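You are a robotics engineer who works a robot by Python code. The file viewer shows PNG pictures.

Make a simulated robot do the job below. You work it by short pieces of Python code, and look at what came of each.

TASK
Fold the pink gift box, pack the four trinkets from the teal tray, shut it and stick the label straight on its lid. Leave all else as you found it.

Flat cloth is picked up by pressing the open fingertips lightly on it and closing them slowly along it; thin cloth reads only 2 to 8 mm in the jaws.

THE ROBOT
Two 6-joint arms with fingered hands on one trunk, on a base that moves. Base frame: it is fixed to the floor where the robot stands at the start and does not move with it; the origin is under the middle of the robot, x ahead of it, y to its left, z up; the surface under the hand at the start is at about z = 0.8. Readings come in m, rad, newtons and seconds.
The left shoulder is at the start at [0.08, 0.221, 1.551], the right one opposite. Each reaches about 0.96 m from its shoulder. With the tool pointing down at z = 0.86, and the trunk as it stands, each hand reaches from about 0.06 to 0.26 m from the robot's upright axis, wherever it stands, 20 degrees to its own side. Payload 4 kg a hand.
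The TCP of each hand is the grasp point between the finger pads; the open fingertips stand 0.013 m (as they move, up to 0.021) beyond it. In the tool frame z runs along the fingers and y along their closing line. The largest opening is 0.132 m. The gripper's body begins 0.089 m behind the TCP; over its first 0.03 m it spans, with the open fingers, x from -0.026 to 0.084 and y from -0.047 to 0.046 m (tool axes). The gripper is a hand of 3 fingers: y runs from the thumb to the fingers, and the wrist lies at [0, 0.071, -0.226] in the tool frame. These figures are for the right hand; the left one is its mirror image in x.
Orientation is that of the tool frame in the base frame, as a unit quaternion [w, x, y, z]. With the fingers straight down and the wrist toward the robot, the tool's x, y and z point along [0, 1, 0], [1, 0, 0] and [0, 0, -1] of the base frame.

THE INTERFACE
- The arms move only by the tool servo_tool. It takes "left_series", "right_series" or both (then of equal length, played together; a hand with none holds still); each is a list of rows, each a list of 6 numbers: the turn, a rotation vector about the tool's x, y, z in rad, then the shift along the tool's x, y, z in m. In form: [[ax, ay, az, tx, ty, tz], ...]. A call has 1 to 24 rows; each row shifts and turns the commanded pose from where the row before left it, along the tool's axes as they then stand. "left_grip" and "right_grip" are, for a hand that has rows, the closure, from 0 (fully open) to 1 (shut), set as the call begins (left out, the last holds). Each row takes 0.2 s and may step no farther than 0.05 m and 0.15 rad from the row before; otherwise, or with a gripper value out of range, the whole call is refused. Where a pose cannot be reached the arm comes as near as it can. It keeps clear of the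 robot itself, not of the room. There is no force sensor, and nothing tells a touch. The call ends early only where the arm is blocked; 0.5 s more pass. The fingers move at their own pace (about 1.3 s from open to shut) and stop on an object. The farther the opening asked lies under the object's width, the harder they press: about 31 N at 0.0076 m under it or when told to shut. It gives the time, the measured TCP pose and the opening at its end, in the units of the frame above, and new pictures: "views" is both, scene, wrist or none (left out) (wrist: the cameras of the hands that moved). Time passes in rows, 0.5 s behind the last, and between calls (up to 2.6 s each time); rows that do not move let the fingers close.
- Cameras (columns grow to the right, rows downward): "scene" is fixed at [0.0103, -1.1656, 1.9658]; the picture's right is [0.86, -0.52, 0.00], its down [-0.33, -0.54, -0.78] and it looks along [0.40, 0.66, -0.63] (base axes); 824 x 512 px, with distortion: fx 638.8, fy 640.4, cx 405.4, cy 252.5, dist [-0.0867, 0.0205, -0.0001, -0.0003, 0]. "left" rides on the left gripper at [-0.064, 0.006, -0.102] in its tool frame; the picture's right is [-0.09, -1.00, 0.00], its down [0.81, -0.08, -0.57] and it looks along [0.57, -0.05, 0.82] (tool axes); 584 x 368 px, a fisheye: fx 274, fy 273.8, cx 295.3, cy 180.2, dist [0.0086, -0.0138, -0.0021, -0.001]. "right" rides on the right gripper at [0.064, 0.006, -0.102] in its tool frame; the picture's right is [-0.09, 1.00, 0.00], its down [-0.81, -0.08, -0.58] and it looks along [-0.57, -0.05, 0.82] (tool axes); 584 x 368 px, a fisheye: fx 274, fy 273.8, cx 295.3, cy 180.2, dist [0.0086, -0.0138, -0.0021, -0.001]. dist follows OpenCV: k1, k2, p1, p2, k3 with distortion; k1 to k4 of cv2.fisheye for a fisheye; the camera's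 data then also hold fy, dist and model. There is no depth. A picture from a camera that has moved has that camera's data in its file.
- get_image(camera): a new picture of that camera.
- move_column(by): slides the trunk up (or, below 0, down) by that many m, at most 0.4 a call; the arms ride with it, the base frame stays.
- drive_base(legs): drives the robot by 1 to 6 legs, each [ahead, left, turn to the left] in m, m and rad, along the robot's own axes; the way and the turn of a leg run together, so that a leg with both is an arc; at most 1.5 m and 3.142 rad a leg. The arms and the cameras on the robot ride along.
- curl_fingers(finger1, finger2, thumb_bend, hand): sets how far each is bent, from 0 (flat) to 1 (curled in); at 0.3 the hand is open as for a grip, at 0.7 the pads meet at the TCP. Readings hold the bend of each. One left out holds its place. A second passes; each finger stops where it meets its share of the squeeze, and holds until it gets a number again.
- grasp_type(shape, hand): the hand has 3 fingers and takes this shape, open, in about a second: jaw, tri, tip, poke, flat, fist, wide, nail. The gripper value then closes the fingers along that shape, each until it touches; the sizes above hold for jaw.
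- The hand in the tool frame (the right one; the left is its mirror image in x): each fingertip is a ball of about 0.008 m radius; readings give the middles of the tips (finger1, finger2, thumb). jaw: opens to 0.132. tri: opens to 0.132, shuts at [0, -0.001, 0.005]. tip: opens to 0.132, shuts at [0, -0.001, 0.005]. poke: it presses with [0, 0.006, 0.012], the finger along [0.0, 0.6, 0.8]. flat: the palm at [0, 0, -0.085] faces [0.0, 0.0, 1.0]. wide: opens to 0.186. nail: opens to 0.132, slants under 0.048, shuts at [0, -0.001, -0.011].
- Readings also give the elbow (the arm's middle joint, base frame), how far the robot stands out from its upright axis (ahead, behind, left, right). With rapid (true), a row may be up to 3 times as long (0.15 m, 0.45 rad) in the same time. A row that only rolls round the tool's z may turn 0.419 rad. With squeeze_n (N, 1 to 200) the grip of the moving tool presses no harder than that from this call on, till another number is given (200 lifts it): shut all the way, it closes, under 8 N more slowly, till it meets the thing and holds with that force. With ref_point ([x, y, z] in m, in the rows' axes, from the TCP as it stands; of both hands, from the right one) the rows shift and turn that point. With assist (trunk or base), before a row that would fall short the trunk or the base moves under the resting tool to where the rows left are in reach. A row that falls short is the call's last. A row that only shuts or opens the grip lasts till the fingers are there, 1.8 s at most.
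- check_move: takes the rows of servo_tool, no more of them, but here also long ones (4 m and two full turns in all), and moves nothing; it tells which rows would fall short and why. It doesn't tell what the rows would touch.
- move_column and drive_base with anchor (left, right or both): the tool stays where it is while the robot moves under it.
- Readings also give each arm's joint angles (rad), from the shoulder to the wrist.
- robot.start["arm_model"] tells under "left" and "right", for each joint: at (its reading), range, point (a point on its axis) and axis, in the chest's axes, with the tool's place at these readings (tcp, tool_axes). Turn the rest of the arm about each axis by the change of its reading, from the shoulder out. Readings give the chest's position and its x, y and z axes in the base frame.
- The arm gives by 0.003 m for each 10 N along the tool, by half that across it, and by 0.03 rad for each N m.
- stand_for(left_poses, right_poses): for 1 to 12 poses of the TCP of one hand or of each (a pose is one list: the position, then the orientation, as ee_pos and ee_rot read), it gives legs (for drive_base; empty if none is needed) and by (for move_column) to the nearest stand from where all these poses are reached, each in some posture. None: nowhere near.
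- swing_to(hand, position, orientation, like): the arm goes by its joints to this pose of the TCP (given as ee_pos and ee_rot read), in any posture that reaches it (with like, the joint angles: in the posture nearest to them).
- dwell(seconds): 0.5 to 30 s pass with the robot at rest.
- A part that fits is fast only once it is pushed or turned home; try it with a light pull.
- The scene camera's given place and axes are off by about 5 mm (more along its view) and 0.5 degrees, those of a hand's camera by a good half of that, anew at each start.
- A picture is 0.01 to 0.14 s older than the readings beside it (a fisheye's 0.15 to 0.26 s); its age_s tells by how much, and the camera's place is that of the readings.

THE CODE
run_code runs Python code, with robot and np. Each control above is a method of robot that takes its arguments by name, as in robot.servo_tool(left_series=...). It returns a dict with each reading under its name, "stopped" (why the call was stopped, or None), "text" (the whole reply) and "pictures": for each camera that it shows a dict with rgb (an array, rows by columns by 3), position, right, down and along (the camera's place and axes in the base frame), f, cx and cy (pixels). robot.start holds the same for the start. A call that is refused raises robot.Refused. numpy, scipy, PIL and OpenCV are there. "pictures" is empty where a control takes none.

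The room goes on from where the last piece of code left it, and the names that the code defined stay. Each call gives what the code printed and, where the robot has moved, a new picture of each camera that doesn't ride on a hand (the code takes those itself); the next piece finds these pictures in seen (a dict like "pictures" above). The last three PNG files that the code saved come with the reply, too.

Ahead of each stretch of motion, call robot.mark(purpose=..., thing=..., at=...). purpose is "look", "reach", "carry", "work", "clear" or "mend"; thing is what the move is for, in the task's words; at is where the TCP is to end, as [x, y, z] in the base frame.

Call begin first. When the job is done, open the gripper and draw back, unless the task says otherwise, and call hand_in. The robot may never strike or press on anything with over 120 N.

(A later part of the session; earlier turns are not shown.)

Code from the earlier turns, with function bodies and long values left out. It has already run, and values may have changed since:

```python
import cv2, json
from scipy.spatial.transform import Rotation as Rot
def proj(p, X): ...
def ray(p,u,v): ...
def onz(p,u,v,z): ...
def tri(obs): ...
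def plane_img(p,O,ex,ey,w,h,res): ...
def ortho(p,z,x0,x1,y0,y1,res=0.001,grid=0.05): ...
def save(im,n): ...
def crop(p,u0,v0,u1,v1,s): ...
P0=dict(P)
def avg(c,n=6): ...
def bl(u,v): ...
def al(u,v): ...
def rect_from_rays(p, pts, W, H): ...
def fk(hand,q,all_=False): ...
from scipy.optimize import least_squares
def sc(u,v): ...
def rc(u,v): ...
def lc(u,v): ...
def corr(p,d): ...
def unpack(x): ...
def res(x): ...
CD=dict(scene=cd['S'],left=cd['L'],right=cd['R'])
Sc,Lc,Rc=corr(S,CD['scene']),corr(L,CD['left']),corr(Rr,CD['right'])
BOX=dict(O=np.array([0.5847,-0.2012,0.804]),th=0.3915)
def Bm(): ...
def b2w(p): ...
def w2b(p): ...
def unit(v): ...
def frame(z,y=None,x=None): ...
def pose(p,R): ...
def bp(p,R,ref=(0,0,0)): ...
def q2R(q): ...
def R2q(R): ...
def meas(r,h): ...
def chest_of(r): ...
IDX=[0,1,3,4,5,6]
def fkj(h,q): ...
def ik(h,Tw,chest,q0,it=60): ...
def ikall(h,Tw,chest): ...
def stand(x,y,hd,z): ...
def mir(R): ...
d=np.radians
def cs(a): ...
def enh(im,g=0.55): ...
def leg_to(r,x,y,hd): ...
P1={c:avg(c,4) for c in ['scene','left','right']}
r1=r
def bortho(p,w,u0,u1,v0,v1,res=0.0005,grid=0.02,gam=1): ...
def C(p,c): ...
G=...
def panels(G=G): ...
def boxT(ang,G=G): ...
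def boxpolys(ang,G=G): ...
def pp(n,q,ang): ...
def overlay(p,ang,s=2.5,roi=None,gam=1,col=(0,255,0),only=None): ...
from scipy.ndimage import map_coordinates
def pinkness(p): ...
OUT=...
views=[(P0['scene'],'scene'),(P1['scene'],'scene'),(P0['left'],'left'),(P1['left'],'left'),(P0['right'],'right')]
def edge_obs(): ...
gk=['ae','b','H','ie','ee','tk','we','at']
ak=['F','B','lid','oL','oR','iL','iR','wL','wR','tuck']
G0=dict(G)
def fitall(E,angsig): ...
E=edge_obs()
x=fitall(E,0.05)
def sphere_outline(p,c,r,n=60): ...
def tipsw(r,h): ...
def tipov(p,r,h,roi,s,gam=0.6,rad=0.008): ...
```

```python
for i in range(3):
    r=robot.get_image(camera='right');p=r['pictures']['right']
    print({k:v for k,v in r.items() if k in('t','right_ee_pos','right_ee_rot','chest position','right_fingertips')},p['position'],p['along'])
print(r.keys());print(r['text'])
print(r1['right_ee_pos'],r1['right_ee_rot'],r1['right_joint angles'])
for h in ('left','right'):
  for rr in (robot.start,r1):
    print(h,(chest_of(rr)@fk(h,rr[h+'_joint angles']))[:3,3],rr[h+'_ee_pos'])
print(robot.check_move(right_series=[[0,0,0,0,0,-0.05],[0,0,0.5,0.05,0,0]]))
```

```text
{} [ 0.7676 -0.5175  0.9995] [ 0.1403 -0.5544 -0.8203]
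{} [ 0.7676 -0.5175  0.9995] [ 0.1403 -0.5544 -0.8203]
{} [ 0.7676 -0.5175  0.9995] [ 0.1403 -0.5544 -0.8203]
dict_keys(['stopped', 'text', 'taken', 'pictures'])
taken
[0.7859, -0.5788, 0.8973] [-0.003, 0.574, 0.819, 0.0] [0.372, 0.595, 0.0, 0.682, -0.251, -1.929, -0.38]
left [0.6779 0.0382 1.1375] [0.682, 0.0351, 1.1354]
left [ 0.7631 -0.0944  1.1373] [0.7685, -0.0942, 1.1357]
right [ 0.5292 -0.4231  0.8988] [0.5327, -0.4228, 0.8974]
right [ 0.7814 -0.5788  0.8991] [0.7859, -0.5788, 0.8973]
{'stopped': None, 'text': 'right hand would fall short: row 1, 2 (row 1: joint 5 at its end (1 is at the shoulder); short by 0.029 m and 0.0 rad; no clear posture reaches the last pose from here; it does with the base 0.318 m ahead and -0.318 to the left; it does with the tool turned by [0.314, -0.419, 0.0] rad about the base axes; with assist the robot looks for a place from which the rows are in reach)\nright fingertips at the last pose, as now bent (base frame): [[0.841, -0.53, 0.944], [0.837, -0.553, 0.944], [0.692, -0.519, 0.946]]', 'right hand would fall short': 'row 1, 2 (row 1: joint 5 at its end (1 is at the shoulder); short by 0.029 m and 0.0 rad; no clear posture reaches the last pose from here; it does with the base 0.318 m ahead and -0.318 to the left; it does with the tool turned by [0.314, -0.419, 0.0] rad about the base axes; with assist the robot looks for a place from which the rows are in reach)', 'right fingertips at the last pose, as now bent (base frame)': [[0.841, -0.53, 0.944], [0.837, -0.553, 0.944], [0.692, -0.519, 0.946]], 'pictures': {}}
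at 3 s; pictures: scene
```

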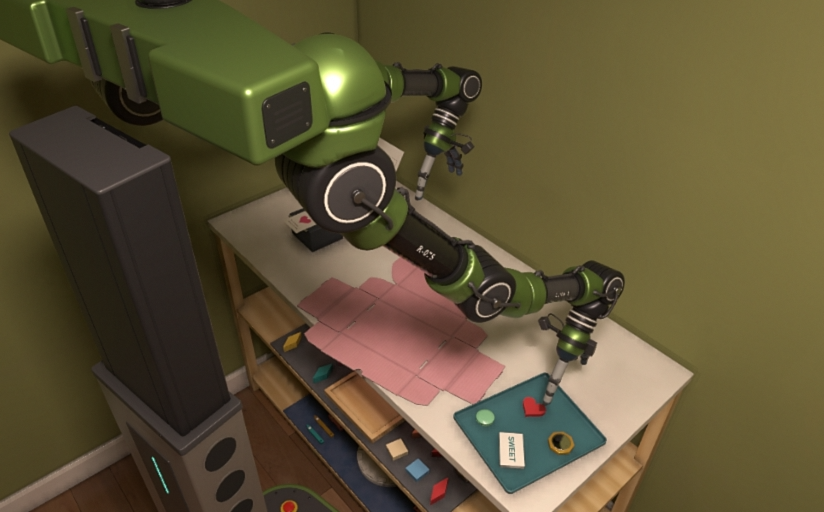

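```python
def toolcam(h,cdv=None):
    s=1 if h=='right' else -1
    al_=unit([-0.572*s,-0.053,0.8183]);ri=np.array([-0.0925,0.9957*s,0]);ri=unit(ri-al_*(ri@al_));dn=np.cross(al_,ri)
    p=dict(P0[h]);p.update(position=np.array([0.0635*s,0.0057,-0.1018]),right=ri,down=dn,along=al_)
    return corr(p,CD[h] if cdv is None else cdv)
def onplane(p,u,v,n,c):
    dd=ray(p,u,v);n=np.asarray(n,float);return p['position']+dd*(c-n@p['position'])/(n@dd)
TIPOBS={'right':[([0,-0.075,0.004],(115+33.5-.5,150+30.5-.5)),([0.012,0.074,0.005],(415+37-.5,115+21.5-.5)),([-0.012,0.074,0.005],(415+28-.5,115+64-.5))],
        'left':[([-0.012,0.074,0.005],(110+37-.5,110+22-.5)),([0.012,0.074,0.005],(110+44.5-.5,110+64.5-.5)),([0,-0.075,0.004],(415+31.5-.5,150+26.5-.5))]}
for h in TIPOBS:
    print(h,[(proj(toolcam(h,np.zeros(6)),np.array(X))-px).round(1) for X,px in TIPOBS[h]],[(proj(toolcam(h),np.array(X))-px).round(1) for X,px in TIPOBS[h]])
pc=toolcam('right',np.zeros(6))
print('f1 joints',onplane(pc,989/2,399/2,[1,0,0],0.0225),onplane(pc,944/2,292/2,[1,0,0],0.0215))
print('thumb joint',onplane(pc,230/2,492/2,[1,0,0],0.011))
pc=toolcam('left',np.zeros(6))
print('f1 joints',onplane(pc,219/2,378/2,[1,0,0],-0.0225),onplane(pc,256/2,277/2,[1,0,0],-0.0215))
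print('thumb joint',onplane(pc,957/2,470/2,[1,0,0],-0.011))
Sc=C(P0['scene'],'scene');T=meas(robot.start,'right')
for nm,(u,v) in dict(base=(235,470),j2=(158,590),j3=(118,690),tip=(98,752),wrist=(0,0)).items():
    X=onplane(Sc,385+u/8-.5,300+v/8-.5,T[:3,0],T[:3,0]@T[:3,3]);print(nm,(np.linalg.inv(T)@np.r_[X,1])[:3])
```

```text
right [array([ 2. , -5.5]), array([-1.3, -8. ]), array([-0.9, -8.1])] [array([-5.2,  6.2]), array([-8.8,  3.6]), array([-8.5,  3.2])]
left [array([-6.1, -3.5]), array([-5. , -3.6]), array([-5.4, -1.5])] [array([ 3.3, -1.5]), array([ 4.2, -2.3]), array([-1.2, -1.4])]
f1 joints [ 0.0225  0.0525 -0.0583] [ 0.0215  0.0628 -0.0293]
thumb joint [ 0.011  -0.056  -0.0552]
f1 joints [-0.0225  0.0508 -0.0536] [-0.0215  0.062  -0.0236]
thumb joint [-0.011  -0.0602 -0.0503]
base [-0.     -0.033  -0.0894]
j2 [-0.     -0.0557 -0.0571]
j3 [-0.     -0.0676 -0.0251]
tip [-0.     -0.0737 -0.0039]
wrist [-0.     -0.0988 -0.2833]
at 3 s; pictures: none, as the robot has not moved
```

```python
def fit2(E):
    nv=len(views)
    def rs(x):
        BOX['O']=x[:3].copy();BOX['th']=x[3];Gx=dict(G0);Gx.update({k:G0[k]+x[22+i] for i,k in enumerate(gk)})
        V=boxpolys({},Gx);cdx={c:x[4+6*i:10+6*i] for i,c in enumerate(['scene','left','right'])}
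        vn=x[31:].reshape(-1,6);out=[]
        for vi,(p,c) in enumerate(views):
            Es=[e for e in E if e[0]==vi]
            X=np.array([V[n][i]+t*(V[n][(i+1)%len(V[n])]-V[n][i]) for _,n,i,t,_,_ in Es])
            m=proj(corr(p,cdx[c]+(vn[vi] if c!='scene' else 0)),b2w(X))
            out+=list(np.sum((m-np.array([e[4] for e in Es]))*np.array([e[5] for e in Es]),1)/0.8)
        out+=list(cdx['scene'][:3]/0.008)+list(cdx['scene'][3:]/0.005)
        for c in ['left','right']:
            out+=list(cdx[c][:3]/0.004)+list(cdx[c][3:]/0.002)
            for X,px in TIPOBS[c]: out+=list((proj(toolcam(c,cdx[c]),np.array(X))-px+[0,x[30]])/1.5)
        out+=list(x[22:30]/0.002)+[(x[30]-3)/3]+list((vn/np.r_[[.002]*3,[.001]*3]).ravel())
        return np.array(out)
    x0=np.r_[BOX['O'],BOX['th'],CD['scene'],np.zeros(12),np.zeros(9),np.zeros(6*nv)]
    so=least_squares(rs,x0,x_scale='jac');rs(so.x);x=so.x
    sd=np.sqrt(np.diag(np.linalg.inv(so.jac.T@so.jac)))
    print(len(E),'rms',np.std(so.fun[:len(E)])*.8,x[:4],sd[:4]);print(x[4:22].reshape(3,6));print({k:round(G0[k]+x[22+i],4) for i,k in enumerate(gk)},x[30]);print(x[31:].reshape(-1,6))
    return x
x=fit2(edge_obs())
for i,c in enumerate(['scene','left','right']): CD[c]=x[4+6*i:10+6*i]
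G.update({k:G0[k]+x[22+i] for i,k in enumerate(gk)})

from scipy.spatial.transform import Slerp
from scipy.interpolate import PchipInterpolator
def interp(T0,T1,s):
    rv=Rot.from_matrix(T0[:3,:3].T@T1[:3,:3]).as_rotvec()
    return pose(T0[:3,3]*(1-s)+T1[:3,3]*s,T0[:3,:3]@Rot.from_rotvec(rv*s).as_matrix())
def dist(T0,T1): return np.linalg.norm(T0[:3,3]-T1[:3,3]),Rot.from_matrix(T0[:3,:3].T@T1[:3,:3]).magnitude()
def path(Ts,step=0.04,astep=0.13,n=None,smooth=True):
    """poses through the waypoints (first is the start, not returned)"""
    c=np.r_[0,np.cumsum([max(dist(a,b)[0]/step,dist(a,b)[1]/astep,1e-3) for a,b in zip(Ts[:-1],Ts[1:])])]
    f=PchipInterpolator(c,np.array([T[:3,3] for T in Ts])) if smooth and len(Ts)>2 else None
    n=n or int(np.ceil(c[-1]-1e-6));out=[]
    for s in np.linspace(0,c[-1],n+1)[1:]:
        i=min(np.searchsorted(c,s,'right')-1,len(Ts)-2);T=interp(Ts[i],Ts[i+1],(s-c[i])/(c[i+1]-c[i]))
        if f is not None: T[:3,3]=f(s)
        out.append(T)
    return out
def rows(T0,Ts):
    out=[]
    for T in Ts:
        D=np.linalg.inv(T0)@T;out.append([float(a) for a in np.r_[Rot.from_matrix(D[:3,:3]).as_rotvec(),D[:3,3]]]);T0=T
    return out
ST=dict(r=r1)
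def tiptool(h): return np.array(ST['r'][h+'_fingertips'])
def cmd_pose(h):
    """commanded pose from check_move's fingertips, over several probe turns"""
    T=meas(ST['r'],h);tp=tiptool(h);A=[];Bq=[]
    for row in ([0,0,0,0,0,0],[0,0,0,.5,0,0],[0,0,0,0,.5,0],[0,0,0,0,0,-.5],[0,0,0,-.5,0,0],[0,0,0,0,-.5,0],[0,0,0,0,0,.5]):
        c=robot.check_move(**{h+'_series':[row]});A+=list(tp+row[3:]);Bq+=c[h+' fingertips at the last pose, as now bent (base frame)']
    A=np.array(A);Bq=np.array(Bq);R=Rot.align_vectors(Bq-Bq.mean(0),A-A.mean(0))[0].as_matrix()
    return pose(Bq.mean(0)-R@A.mean(0),R)
def campose(p,h):
    n=toolcam(h,np.zeros(6));A=pose(n['position'],np.stack([n['right'],n['down'],n['along']],1))
    return pose(p['position'],Rot.from_matrix(np.stack([p['right'],p['down'],p['along']],1)).as_matrix())@np.linalg.inv(A)
for h in('left','right'):
    T=cmd_pose(h);M=meas(r1,h);Cp=campose(P1[h],h)
    print(h,T[:3,3],M[:3,3],Cp[:3,3],dist(T,M),dist(T,Cp),dist(M,Cp))
```

```text
195 rms 0.24785371397288386 [ 0.5875 -0.201   0.8063  0.3889] [0.0009 0.001  0.0012 0.0025]
[[ 0.003   0.0109  0.0022  0.0027 -0.0084  0.0105]
 [ 0.0014 -0.0014  0.0053 -0.0026  0.0001 -0.0005]
 [ 0.0014  0.0004 -0.0024  0.0003 -0.0021  0.0012]]
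{'ae': np.float64(0.115), 'b': np.float64(0.0785), 'H': np.float64(0.0739), 'ie': np.float64(0.2733), 'ee': np.float64(0.1879), 'tk': np.float64(0.3677), 'we': np.float64(0.1737), 'at': np.float64(0.1038)} 2.66218586012389
[[-0.     -0.      0.     -0.      0.     -0.    ]
 [-0.      0.      0.      0.      0.     -0.    ]
 [ 0.0017 -0.      0.0015  0.0005 -0.0009 -0.0005]
 [-0.0013  0.0007 -0.0003  0.0004  0.0006  0.0002]
 [ 0.0003  0.0004  0.0001  0.0006 -0.0003 -0.0001]]
left [ 0.7634 -0.093   1.137 ] [ 0.7685 -0.0942  1.1357] [ 0.7684 -0.0936  1.1348] (np.float64(0.005443802940051758), 0.0038510842251123145) (np.float64(0.005552179483903437), 0.0039267011979387595) (np.float64(0.0011104237498686656), 0.0008044521403645144)
right [ 0.7826 -0.5772  0.8994] [ 0.7859 -0.5788  0.8973] [ 0.7833 -0.579   0.8975] (np.float64(0.0042481428516311015), 0.004672827221165027) (np.float64(0.002700775438431403), 0.004696515673728903) (np.float64(0.0026255041076562583), 0.0019622140091839456)
at 3 s; pictures: scene
```

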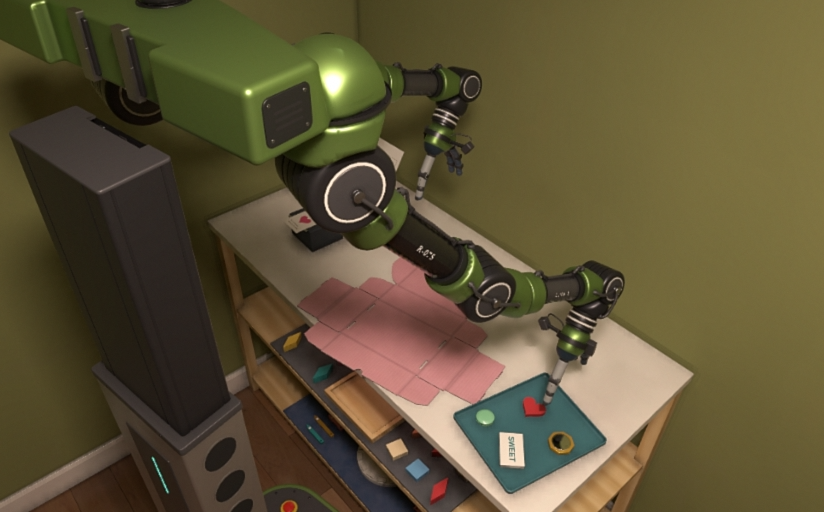

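```python
pc=toolcam('right')
for xx in (0.014,0.016,0.018): print(xx,onplane(pc,454.5,120,[1,0,0],xx),onplane(pc,463,126,[1,0,0],xx),onplane(pc,468.5,133,[1,0,0],xx-0.006))
pa=avg('right',16)
save(np.hstack([enh(crop(pa,425,110,485,170,14),0.5),enh(crop(pa,115,155,175,215,14),0.5)]),'a.png')
save(np.hstack([crop(P1['scene'],535,385,565,415,24),crop(P1['scene'],405,180,435,210,24)]),'b.png')
```

```text
0.014 [0.014  0.0812 0.0151] [0.014  0.0822 0.0079] [0.008  0.0897 0.0121]
0.016 [0.016  0.0783 0.0105] [0.016  0.0792 0.0036] [0.01   0.0868 0.0082]
0.018 [0.018  0.0753 0.006 ] [ 0.018   0.0762 -0.0006] [0.012  0.0838 0.0042]
at 3 s; pictures: a.png, b.png
```

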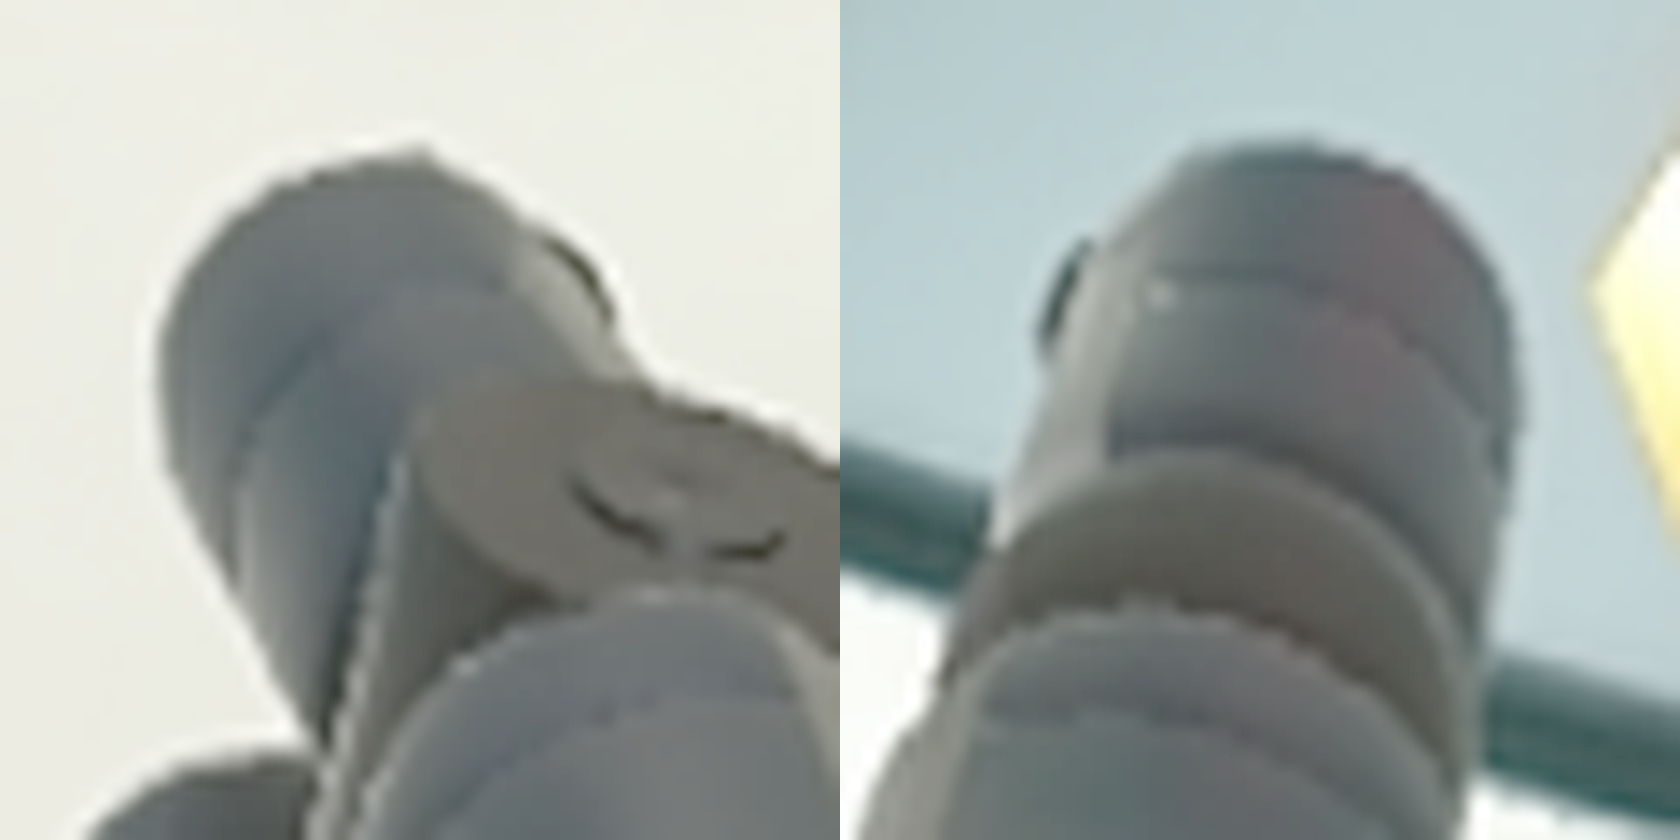

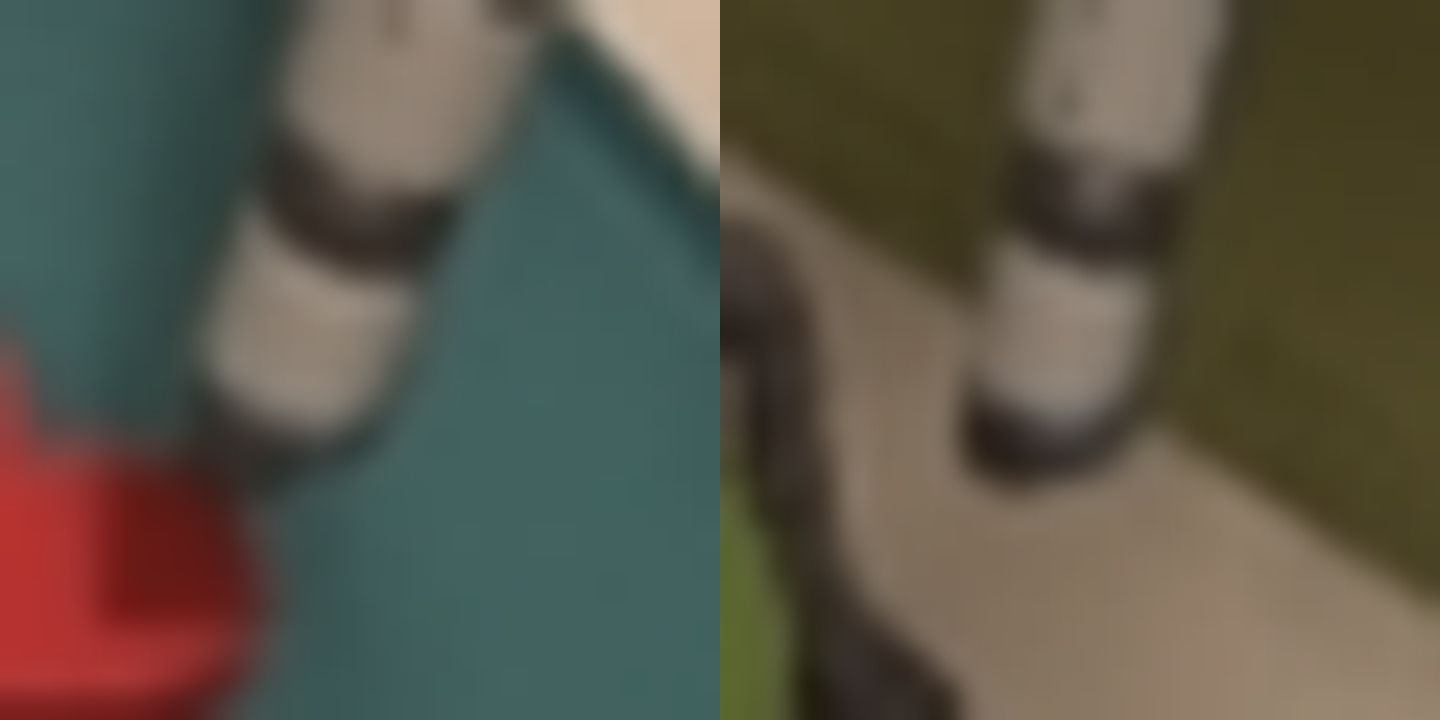

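```python
def jawtips(h,g):
    s=1 if h=='right' else -1;y=0.074-0.066*g
    return np.array([[.012*s,y,.005],[-.012*s,y,.005],[0,-y-.001,.004]])
def finger_pts(tip,sg,da=None):
    y=abs(tip[1]) if tip[1]*sg>0 else -abs(tip[1]);da=d(-8+23*(y-0.008)/0.066) if da is None else d(da)
    Bp=np.array([0.031,-0.094]);tp=np.array([y,tip[2]]);J3=tp-0.029*np.array([np.sin(da),np.cos(da)])
    L1,L2=0.047,0.032;v=J3-Bp;D=min(np.linalg.norm(v),L1+L2-1e-5);a=np.arccos(np.clip((L1**2+D*D-L2**2)/(2*L1*D),-1,1));b0=np.arctan2(v[0],v[1])
    J2=Bp+L1*np.array([np.sin(b0+a),np.cos(b0+a)])
    return [np.array([tip[0],sg*q[0],q[1]]) for q in (Bp,J2,J3,tp)]
def hand_spheres(h,tips):
    s=1 if h=='right' else -1;out=[]
    for k,(tip,sg) in enumerate(zip(tips,(1,1,-1))):
        Pp=finger_pts(tip,sg);nm=['f1','f2','th'][k]
        for i,rad in enumerate((0.0115,0.0105,0.009)):
            for t in np.linspace(0,1,5)[:-1]: out.append((nm+'_%d'%i,Pp[i]*(1-t)+Pp[i+1]*t,rad))
        out.append((nm+'_tip',Pp[3],0.008))
    for y in(-.018,0,.018): out.append(('palm',np.array([0,y,-0.113]),0.030))
    out.append(('palm',np.array([0,0.005,-0.135]),0.038))
    for t in np.linspace(0,1,4): out.append(('cuff',np.array([0,0.012,-0.155])*(1-t)+np.array([0,0.071,-0.226])*t,0.038+0.016*t**2))
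    out+=[('cam',np.array([0.069*s,0.006,-0.111]),0.018),('cam',np.array([0.048*s,0.006,-0.115]),0.01),('knob',np.array([-0.04*s,0.0,-0.105]),0.016)]
    return [o[0] for o in out],np.array([o[1] for o in out]),np.array([o[2] for o in out])
def poly_dist(V,X):
    n=unit(np.cross(V[1]-V[0],V[2]-V[1]));hgt=(X-V[0])@n;Xp=X-hgt[:,None]*n
    ins=np.ones(len(X),bool);de=np.full(len(X),9.)
    for i in range(len(V)):
        A,B_=V[i],V[(i+1)%len(V)];e=B_-A
        ins&=np.cross(e,Xp-A)@n>=-1e-12
        t=np.clip((X-A)@e/(e@e),0,1);de=np.minimum(de,np.linalg.norm(X-A-t[:,None]*e,axis=1))
    return np.where(ins,np.abs(hgt),de)
TE=(np.array([0.333,0.524]),np.array([0.541,-0.786]))
CARD=np.array([[0.689,0.149,0.804],[0.62,0.585,0.804],[0.769,0.60,1.075],[0.84,0.165,1.075]])
TRAY=np.array([[0.558,-0.487,0.822],[0.825,-0.507,0.822],[0.81,-0.725,0.822],[0.545,-0.705,0.822]])
def world_spheres(h,T,tips):
    nm,c,rad=hand_spheres(h,tips);return nm,c@T[:3,:3].T+T[:3,3],rad
def clear(h,T,tips,ang,lim=0.008,other=None,skip=()):
    nm,c,rad=world_spheres(h,T,tips);out={}
    def add(o,dd):
        for i in np.where(dd<lim)[0]:
            k=(o,nm[i]);out[k]=min(out.get(k,9),round(dd[i]*1000))
    cb=w2b(c)
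    for n,V in boxpolys(ang).items():
        if n not in skip: add(n,poly_dist(V,cb)-rad)
    e=unit(TE[1]-TE[0]);dep=(c[:,:2]-TE[0])@np.array([-e[1],e[0]])
    hz=cb[:,2]+0.002
    add('table',np.where(dep>0,hz,np.hypot(dep,np.maximum(hz,0)))-rad)
    add('card',poly_dist(CARD,c)-rad-0.01);add('tray',poly_dist(TRAY,c)-rad)
    if other is not None:
        _,c2,r2=world_spheres(*other);add('hand',(np.linalg.norm(c[:,None]-c2[None],axis=2)-r2).min(1)-rad-0.005)
    return out
def jpath(h,Ts,chest=None,q=None,verbose=True):
    chest=chest_of(ST['r']) if chest is None else chest;q=np.array(ST['r'][h+'_joint angles']) if q is None else q;Q=[];bad=[];mm=9;st=0
    for i,T in enumerate(Ts):
        q2,e,m,el=ik(h,T,chest,q);st=max(st,np.abs(q2-q).max());q=q2;Q.append(q);mm=min(mm,m)
        if e>2e-3: bad.append((i,round(e,3)))
    if verbose: print(h,'n',len(Ts),'bad',bad,'margin %.2f'%mm,'maxstep %.2f'%st,'end',q[IDX].round(2),'elbow',w2b(el).round(2))
    return Q,bad,mm
def chest_at(z):
    c=chest_of(ST['r']).copy();c[2,3]=z;return c
def Rx(a): return Rot.from_rotvec([d(a),0,0]).as_matrix()
def Ry(a): return Rot.from_rotvec([0,d(a),0]).as_matrix()
def Rz(a): return Rot.from_rotvec([0,0,d(a)]).as_matrix()
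# right hand hold: pitch p below the horizontal, pointing to the back of the box
gR=0.45;tR=jawtips('right',gR)
def holdR(p,u=0.045,v=0.01,w=0.008):
    R=frame([0,np.cos(d(p)),-np.sin(d(p))],y=[1,0,0])
    lo=tR[1];th=tR[2];dl=R@(lo-th);R=Ry(np.degrees(np.arctan2(dl[2],dl[0])))@R
    return bp([u,v,w],R,(lo+th)/2)
for z in (1.3,1.35,1.4):
  for p in (30,70): print(z,p,[(q[IDX].round(2),round(m,2)) for q,m,el in ikall('right',holdR(p),chest_at(z))])
print(clear('right',holdR(30),tR,{'B':120},0.02),clear('right',holdR(70),tR,{'B':90,'F':125},0.02))
gL=0.5;tL=jawtips('left',gL)
def lidL(th,u,r_,p,roll,hd=0):
    R=Rx(roll)@Rz(hd)@frame([np.cos(d(p)),0,-np.sin(d(p))],y=[0,0,1])
    X=np.array([u,G['b'],0])+Rx(th)@np.array([0,r_,-0.0095])
    return bp(X,R,tL[2])
seq=[(0,-0.18,0.155,25,0),(20,-0.13,0.15,15,15),(45,-0.11,0.14,8,30),(80,-0.11,0.13,5,50),(115,-0.11,0.13,5,65)]
for z in (1.25,1.3,1.35,1.4):
    Ts=path([lidL(*s) for s in seq])
    for q,m,el in ikall('left',Ts[0],chest_at(z)):
        print(z,q[IDX].round(2),end=' ');jpath('left',Ts,chest_at(z),q)
for s in seq[1:]: print(s,clear('left',lidL(*s),tL,{'B':s[0]},0.01,('right',holdR(30),tR)))
```

```text
1.3 30 [(array([-0.48, -0.38,  2.07, -2.71,  0.66, -1.79]), np.float64(0.15)), (array([-0.48, -0.38,  2.07,  0.43, -0.66,  1.35]), np.float64(0.49))]
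1.3 70 [(array([-0.32, -0.02,  2.03,  0.53, -1.51,  1.82]), np.float64(0.49)), (array([-0.32, -0.02,  2.03, -2.61,  1.51, -1.32]), np.float64(0.25))]
1.35 30 [(array([-0.48, -0.37,  1.92, -2.62,  0.54, -1.91]), np.float64(0.24)), (array([-0.48, -0.37,  1.92,  0.52, -0.54,  1.23]), np.float64(0.64))]
1.35 70 [(array([-0.32, -0.05,  1.92,  0.54, -1.39,  1.75]), np.float64(0.62)), (array([-0.32, -0.05,  1.92, -2.6 ,  1.39, -1.39]), np.float64(0.26))]
1.4 30 [(array([-0.48, -0.34,  1.75, -2.46,  0.42, -2.08]), np.float64(0.4)), (array([-0.48, -0.34,  1.75,  0.68, -0.42,  1.06]), np.float64(0.81))]
1.4 70 [(array([-0.32, -0.07,  1.79,  0.56, -1.26,  1.67]), np.float64(0.74)), (array([-0.32, -0.07,  1.79, -2.59,  1.26, -1.47]), np.float64(0.28))]
{('base', 'f2_1'): 9, ('base', 'f2_2'): 3, ('base', 'f2_tip'): 0, ('base', 'th_1'): 9, ('base', 'th_2'): 3, ('base', 'th_tip'): 0, ('F', 'knob'): 9, ('table', 'f2_1'): 9, ('table', 'f2_2'): 5, ('table', 'f2_tip'): 2, ('table', 'th_1'): 9, ('table', 'th_2'): 5, ('table', 'th_tip'): 2, ('table', 'knob'): 9} {('base', 'f1_2'): 9, ('base', 'f1_tip'): 8, ('base', 'f2_2'): 6, ('base', 'f2_tip'): 0, ('base', 'th_2'): 6, ('base', 'th_tip'): 0, ('F', 'f2_0'): 9, ('F', 'f2_1'): 9, ('F', 'th_0'): 9, ('lid', 'cam'): 9, ('eFR', 'f2_1'): 9, ('table', 'f1_2'): 9, ('table', 'f1_tip'): 9, ('table', 'f2_2'): 8, ('table', 'f2_tip'): 2, ('table', 'th_2'): 8, ('table', 'th_tip'): 2}
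1.25 [ 0.2   0.67  1.08  0.52 -1.72 -1.67] left n 10 bad [] margin 0.29 maxstep 0.16 end [ 0.33 -0.14  2.14  1.1  -1.32 -2.26] elbow [-0.23 -0.4   0.07]
1.25 [ 0.2   0.67  1.08 -2.62  1.72  1.47] left n 10 bad [] margin 0.24 maxstep 0.16 end [ 0.33 -0.13  2.14 -2.04  1.32  0.88] elbow [-0.23 -0.4   0.07]
1.3 [ 0.2   0.67  0.94  0.51 -1.59 -1.74] left n 10 bad [] margin 0.42 maxstep 0.17 end [ 0.33 -0.17  2.03  1.14 -1.26 -2.4 ] elbow [-0.23 -0.41  0.12]
1.3 [ 0.2   0.67  0.94 -2.63  1.59  1.4 ] left n 10 bad [] margin 0.24 maxstep 0.17 end [ 0.33 -0.17  2.03 -2.01  1.26  0.74] elbow [-0.23 -0.41  0.12]
1.35 [ 0.2   0.71  0.72  0.52 -1.44 -1.83] left n 10 bad [] margin 0.46 maxstep 0.20 end [ 0.33 -0.18  1.89  1.18 -1.2  -2.54] elbow [-0.23 -0.42  0.17]
1.35 [ 0.2   0.71  0.72 -2.62  1.44  1.31] left n 10 bad [] margin 0.24 maxstep 0.20 end [ 0.33 -0.18  1.89 -1.96  1.2   0.6 ] elbow [-0.23 -0.42  0.17]
(20, -0.13, 0.15, 15, 15) {('wL', 'th_1'): -9, ('wL', 'th_2'): -9, ('wL', 'th_tip'): 2}
(45, -0.11, 0.14, 8, 30) {('lid', 'th_2'): 4, ('lid', 'th_tip'): 2, ('wL', 'th_0'): -3, ('wL', 'th_1'): -4, ('wL', 'th_2'): -5, ('wL', 'th_tip'): 2}
(80, -0.11, 0.13, 5, 50) {('lid', 'th_2'): 4, ('lid', 'th_tip'): 2, ('wL', 'th_0'): 2, ('wL', 'th_1'): -2, ('wL', 'th_2'): -3, ('wL', 'th_tip'): 2}
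(115, -0.11, 0.13, 5, 65) {('lid', 'th_2'): 4, ('lid', 'th_tip'): 2, ('wL', 'th_0'): 1, ('wL', 'th_1'): -2, ('wL', 'th_2'): -2, ('wL', 'th_tip'): 2}
at 3 s; pictures: none, as the robot has not moved
```

```python
CMD={h:interp(meas(r1,h),campose(P1[h],h),0.5) for h in('left','right')}
HIST=[]
def note_r(r):
    ST['r']=r
    if r.get('stopped'): print('STOPPED:',r['stopped'])
def show(h):
    r=ST['r'];M=meas(r,h)
    e=(M[:3,3]-CMD[h][:3,3])@Bm();ea=Rot.from_matrix(M[:3,:3]@CMD[h][:3,:3].T).as_rotvec()@Bm()
    print(h,'t',r['t'],'tcp',w2b(M[:3,3]),'err mm',(e*1000).round(1),'deg',np.degrees(ea).round(1),'gap',r[h+'_finger_gap'],'q',np.array(r[h+'_joint angles'])[IDX].round(2),'\n   tips tool',(tiptool(h)*1000).round(1).tolist(),'box',(w2b(tipsw(r,h))*1000).round(1).tolist())
def go(left=None,right=None,lg=None,rg=None,**kw):
    n=max(len(left or []),len(right or []));Ps={}
    for h,Ts in(('left',left),('right',right)):
        if Ts: Ps[h]=list(Ts)+[Ts[-1]]*(n-len(Ts))
    k=int(np.ceil(n/24));cuts=np.linspace(0,n,k+1).round().astype(int)
    for a,b_ in zip(cuts[:-1],cuts[1:]):
        args=dict(kw)
        for h in Ps: args[h+'_series']=rows(CMD[h],Ps[h][a:b_])
        if a==0:
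            if lg is not None: args['left_grip']=float(lg)
            if rg is not None: args['right_grip']=float(rg)
        r=robot.servo_tool(**args);note_r(r)
        for h in Ps: CMD[h]=Ps[h][b_-1].copy()
        if r.get('stopped'): print(r['text']);break
    for h in Ps: show(h)
    return r
def snap(cams=('left','right'),n=3):
    Pn={c:avg(c,n) for c in cams};HIST.append((ST['r'],Pn,{h:CMD[h].copy() for h in CMD}))
    return {c:C(p,c) for c,p in Pn.items()}
def fuse(h,a=0.7):
    M=interp(meas(ST['r'],h),campose(robot.get_image(camera=h)['pictures'][h],h),0.5)
    print('fuse',h,((M[:3,3]-CMD[h][:3,3])@Bm()*1000).round(1));CMD[h]=interp(CMD[h],M,a)
def column(by,anchor=None):
    r=robot.move_column(by=by,**({'anchor':anchor} if anchor else {}));note_r(r)
    for h in CMD:
        if anchor not in(h,'both'): CMD[h][2,3]+=by
    print('chest',r['chest position']);return r
def up(T,dz): T=T.copy();T[2,3]+=dz;return T
def sh(T,dv): T=T.copy();T[:3,3]+=Bm()@np.asarray(dv,float);return T
def mark(p,thing,T): robot.mark(purpose=p,thing=thing,at=[round(float(a),3) for a in T[:3,3]])
def check(left=None,right=None):
    a={h+'_series':rows(CMD[h],Ts[:24]) for h,Ts in(('left',left),('right',right)) if Ts}
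    print(robot.check_move(**a)['text'])
BOX['O'][2]=0.8063
TR=holdR(30,w=0.008+0.025);TL=sh(lidL(0,-0.20,0.157,25,0),[0,0,0.04])
pr=path([CMD['right'],up(TR,0.22)],0.035,0.12);pl=path([CMD['left'],up(TL,0.22)],0.035,0.12)
n=max(len(pr),len(pl));pr=path([CMD['right'],up(TR,0.22)],n=n);pl=path([CMD['left'],up(TL,0.22)],n=n)
jpath('right',pr);jpath('left',pl)
for a,b_ in zip(pl,pr):
    c=clear('left',a,jawtips('left',.2),{},0.03,('right',b_,jawtips('right',.2)));c2=clear('right',b_,jawtips('right',.2),{},0.03)
    if c or c2: print(c,c2)
check(pl,pr)
```

```text
right n 16 bad [(1, np.float64(0.065)), (2, np.float64(0.103)), (3, np.float64(0.115)), (4, np.float64(0.101)), (5, np.float64(0.064)), (6, np.float64(0.004))] margin 0.00 maxstep 0.24 end [-0.48 -0.38  2.06  0.43 -0.65  1.34] elbow [ 0.25 -0.5   0.38]
left n 16 bad [(0, np.float64(2.265)), (1, np.float64(2.413)), (2, np.float64(2.491)), (3, np.float64(2.563)), (4, np.float64(2.637)), (5, np.float64(2.712)), (6, np.float64(2.789)), (7, np.float64(2.867)), (8, np.float64(2.947)), (9, np.float64(3.027)), (10, np.float64(3.108)), (11, np.float64(3.116)), (12, np.float64(3.188))] margin 0.00 maxstep 3.24 end [ 0.23  0.8   0.7   0.43 -1.59 -1.78] elbow [-0.3  -0.1   0.51]
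left hand would fall short: row 1, 2, 3, 4, 5, 6, 7, 8, 9, 10, 11, 12, 13, 14, 15, 16 (row 1: joint 3, 5 at its end (1 is at the shoulder); short by 0.008 m and 0.087 rad; another posture of the arm reaches the last pose; with assist the robot looks for a place from which the rows are in reach)
right hand would fall short: row 2, 3, 4, 5, 6, 7, 8, 9, 10, 11, 12, 13, 14, 15, 16 (row 2: joint 5 at its end (1 is at the shoulder); short by 0.027 m and 0.105 rad; another posture of the arm reaches the last pose; with assist the robot looks for a place from which the rows are in reach)
left fingertips at the last pose, as now bent (base frame): [[0.732, 0.024, 1.163], [0.754, 0.033, 1.163], [0.719, 0.087, 1.028]]
right fingertips at the last pose, as now bent (base frame): [[0.647, -0.3, 1.084], [0.637, -0.307, 1.064], [0.585, -0.167, 1.056]]
at 3 s; pictures: scene
```

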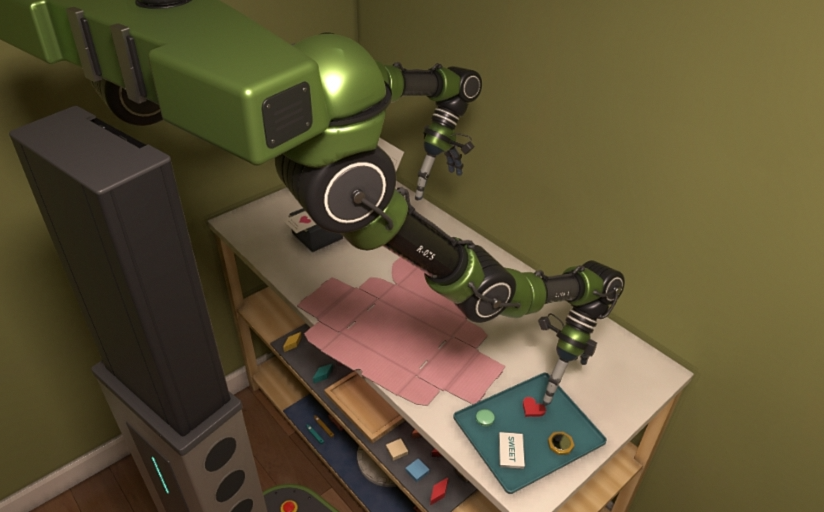

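```python
def qnow(h): return np.array(ST['r'][h+'_joint angles'])
def cheff(h,dz=0):
    c=CMD[h]@np.linalg.inv(fk(h,qnow(h)));c[2,3]+=dz;return c
def jpath(h,Ts,chest=None,q=None,verbose=True):
    chest=cheff(h) if chest is None else chest;q=qnow(h) if q is None else q;Q=[];bad=[];mm=9;st=0
    for i,T in enumerate(Ts):
        q2,e,m,el=ik(h,T,chest,q);st=max(st,np.abs(q2-q).max());q=q2;Q.append(q);mm=min(mm,m)
        if e>2e-3: bad.append((i,round(float(e),3)))
    if verbose: print(h,'n',len(Ts),'bad',bad,'margin %.2f'%mm,'maxstep %.2f'%st,'end',q[IDX].round(2),'elbow',w2b(el).round(2))
    return Q,bad,mm
def best_q(h,T,q0=None,chest=None):
    q0=qnow(h) if q0 is None else q0
    s=ikall(h,T,cheff(h) if chest is None else chest)
    return min(s,key=lambda o:np.abs(o[0]-q0).sum())[0]
def resample(Ts,step=0.04,astep=0.13,n=None):
    c=np.r_[0,np.cumsum([max(dist(a,b)[0]/step,dist(a,b)[1]/astep,1e-6) for a,b in zip(Ts[:-1],Ts[1:])])]
    n=n or int(np.ceil(c[-1]-1e-6));out=[]
    for s in np.linspace(0,c[-1],n+1)[1:]:
        i=min(np.searchsorted(c,s,'right')-1,len(Ts)-2);out.append(interp(Ts[i],Ts[i+1],(s-c[i])/(c[i+1]-c[i])))
    return out
def jmove(h,Tw,step=0.04,astep=0.13,n=None,q0=None,T0=None):
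    """joint-space path through one or more poses"""
    Tw=Tw if isinstance(Tw,list) else [Tw];ch=cheff(h);Q=[qnow(h) if q0 is None else q0]
    for T in Tw: Q.append(best_q(h,T,Q[-1]))
    c=np.r_[0,np.cumsum([np.linalg.norm(a-b)+1e-4 for a,b in zip(Q[:-1],Q[1:])])];f=PchipInterpolator(c,np.array(Q))
    Ts=[ch@fk(h,f(s)) for s in np.linspace(0,c[-1],80)];Ts[-1]=Tw[-1]
    return resample(Ts,step,astep,n)
pr=jmove('right',up(TR,0.22));pl=jmove('left',up(TL,0.22));n=max(len(pr),len(pl))+1
pr=jmove('right',up(TR,0.22),n=n);pl=jmove('left',up(TL,0.22),n=n)
jpath('right',pr);jpath('left',pl)
for a,b_ in zip(pl,pr):
    c=clear('left',a,jawtips('left',.2),{},0.03,('right',b_,jawtips('right',.2)));c2=clear('right',b_,jawtips('right',.2),{},0.03)
    print(w2b(a[:3,3]),w2b(b_[:3,3]),c,c2)
check(pl,pr)
```

```text
right n 18 bad [] margin 0.15 maxstep 0.10 end [-0.49 -0.39  2.06  0.42 -0.64  1.35] elbow [ 0.25 -0.5   0.38]
left n 18 bad [(8, 0.005), (9, 0.065), (10, 2.904), (11, 3.07), (12, 3.041), (13, 3.139), (14, 3.195), (15, 3.099), (16, 3.172), (17, 3.197)] margin 0.00 maxstep 2.55 end [-0.39  1.85  0.03  2.8  -2.01 -3.  ] elbow [-0.08 -0.05  0.83]
[-0.0318  0.2184  0.3209] [0.4055 0.0602 0.0793] {} {}
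[-0.0338  0.2281  0.3142] [0.3845 0.0797 0.0714] {} {}
[-0.0365  0.2372  0.3089] [0.3617 0.0969 0.0671] {} {('tray', 'th_2'): 9, ('tray', 'th_tip'): 9}
[-0.0401  0.2454  0.3047] [0.3373 0.1113 0.0666] {} {('tray', 'th_2'): 9, ('tray', 'th_tip'): 9}
[-0.0446  0.2526  0.3016] [0.3118 0.1224 0.0694] {} {('table', 'th_tip'): 9}
[-0.05    0.2588  0.2994] [0.2858 0.13   0.0754] {} {('iR', 'th_tip'): 9, ('table', 'th_tip'): 9}
[-0.0565  0.2638  0.2981] [0.2596 0.1339 0.084 ] {} {}
[-0.064   0.2676  0.2974] [0.2338 0.1342 0.0948] {} {}
[-0.0724  0.2701  0.2972] [0.2088 0.1311 0.1075] {} {}
[-0.0819  0.2713  0.2972] [0.1849 0.1248 0.1217] {} {}
[-0.0923  0.2711  0.2975] [0.1623 0.1159 0.137 ] {} {}
[-0.1036  0.2696  0.2977] [0.1411 0.1046 0.1531] {} {}
[-0.1157  0.2668  0.2976] [0.1214 0.0915 0.1698] {} {}
[-0.1285  0.2627  0.2973] [0.1033 0.0768 0.1871] {} {}
[-0.1421  0.2574  0.2965] [0.0866 0.061  0.2048] {} {}
[-0.1562  0.251   0.2951] [0.0713 0.0443 0.2229] {} {}
[-0.1708  0.2437  0.293 ] [0.0573 0.0269 0.2415] {} {}
[-0.1859  0.2355  0.2903] [0.0446 0.0091 0.2605] {} {}
every row is in reach
left fingertips at the last pose, as now bent (base frame): [[0.732, 0.024, 1.163], [0.754, 0.033, 1.163], [0.719, 0.087, 1.028]]
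right fingertips at the last pose, as now bent (base frame): [[0.647, -0.3, 1.084], [0.637, -0.307, 1.064], [0.585, -0.167, 1.056]]
at 3 s; pictures: scene
```

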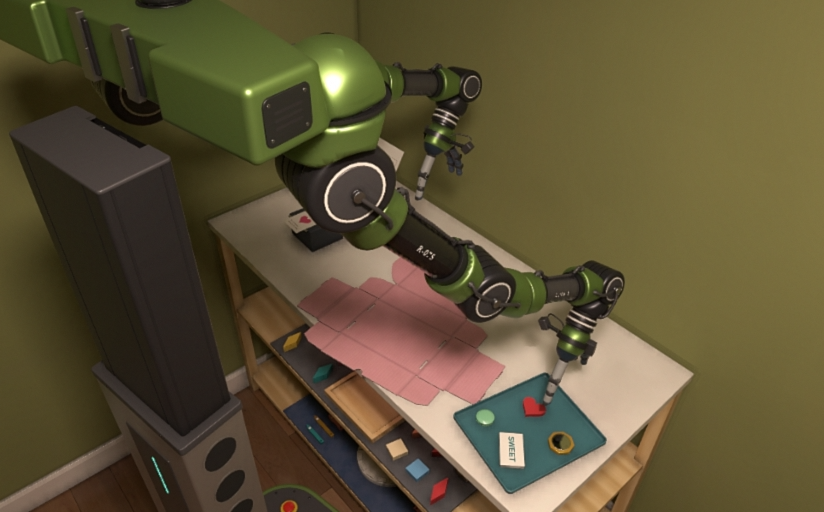

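```python
def clear(h,T,tips,ang,lim=0.008,other=None,skip=()):
    nm,c,rad=world_spheres(h,T,tips);out={}
    def add(o,dd):
        for i in np.where(dd<lim)[0]:
            k=o+':'+nm[i];out[k]=min(out.get(k,999),round(dd[i]*1000))
    cb=w2b(c)
    for n,V in boxpolys(ang).items():
        if n not in skip: add(n,poly_dist(V,cb)-rad)
    e=unit(TE[1]-TE[0]);dep=(c[:,:2]-TE[0])@np.array([-e[1],e[0]])
    hz=cb[:,2]+0.002
    if 'table' not in skip: add('table',np.where(dep>0,hz,np.hypot(dep,np.maximum(hz,0)))-rad)
    add('card',poly_dist(CARD,c)-rad-0.01);add('tray',poly_dist(TRAY,c)-rad)
    if other is not None:
        _,c2,r2=world_spheres(*other);add('hand',(np.linalg.norm(c[:,None]-c2[None],axis=2)-r2).min(1)-rad-0.005)
    return out
def sweep(h,Ts,tips,ang,lim=0.01,other=None,skip=()):
    out={}
    for i,T in enumerate(Ts):
        a=ang[i] if isinstance(ang,list) else ang;tp=tips[i] if isinstance(tips,list) else tips
        o=other[i] if isinstance(other,list) else other
        for k,v in clear(h,T,tp,a,lim,o,skip).items():
            if v<out.get(k,(999,))[0]: out[k]=(v,i)
    return out
pr=jmove('right',up(TR,0.22));n=len(pr)
pr=[up(T,0.035*np.sin(np.pi*(i+1)/n)) for i,T in enumerate(pr)]
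Q,bad,mm=jpath('right',pr);print(sweep('right',pr,jawtips('right',0.1),{},0.05))
assert not bad
Tl=up(TL,0.22);ql=max([o[0] for o in ikall('left',Tl,cheff('left')) if o[0][5]<0],key=lambda q:q[3]);print(ql)
mark('reach','pink gift box',TL)
r=robot.swing_to(hand='left',position=[float(a) for a in Tl[:3,3]],orientation=[float(a) for a in R2q(Tl[:3,:3])],like=[float(a) for a in ql]);note_r(r);CMD['left']=Tl.copy();show('left')
mark('reach','pink gift box',TR)
go(left=[CMD['left']],right=pr,lg=gL,rg=gR)
fuse('left');fuse('right')
V=snap()
save(np.vstack([overlay(V['left'],{},2),overlay(V['right'],{},2)]),'a.png')
```

```text
right n 17 bad [] margin 0.13 maxstep 0.12 end [-0.49 -0.39  2.06  0.42 -0.64  1.35] elbow [ 0.25 -0.5   0.38]
{'tray:th_2': (41, 2), 'tray:th_tip': (35, 2)}
[ 0.2382  0.7704  0.      0.7654  0.4314 -1.6179 -1.7662]
left t 6.9 tcp [-0.1861  0.2353  0.2903] err mm [-0.2 -0.2  0. ] deg [-0.1  0.   0.2] gap 0.1319 q [ 0.23  0.78  0.75  0.43 -1.61 -1.76] 
   tips tool [[-12.0, 73.6, 5.6], [12.6, 73.9, 5.2], [0.0, -75.4, 3.2]] box [[-149.9, 223.6, 354.7], [-150.2, 248.2, 355.0], [-215.1, 235.1, 220.6]]
left t 11.0 tcp [-0.1867  0.235   0.2904] err mm [-0.8 -0.6  0.1] deg [-0.2 -0.2  0.1] gap 0.0656 q [ 0.23  0.79  0.73  0.43 -1.61 -1.77] 
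   tips tool [[-12.3, 40.9, 5.4], [12.5, 40.6, 4.1], [0.0, -41.6, 3.6]] box [[-164.6, 222.8, 325.3], [-165.9, 247.6, 325.5], [-200.8, 234.8, 251.1]]
right t 11.0 tcp [0.041  0.0078 0.2602] err mm [-3.6 -1.3 -0.3] deg [-0.  -0.3 -0.1] gap 0.0723 q [-0.5  -0.39  2.06  0.41 -0.64  1.36] 
   tips tool [[12.3, 43.4, 4.7], [-12.4, 43.6, 4.8], [0.1, -45.5, 4.6]] box [[83.0, 17.9, 273.9], [85.9, 5.7, 252.7], [-3.8, 12.0, 252.3]]
fuse left [-0.4 -0.6  0.1]
fuse right [-3.2 -1.3  0.2]
at 11 s; pictures: scene, a.png
```

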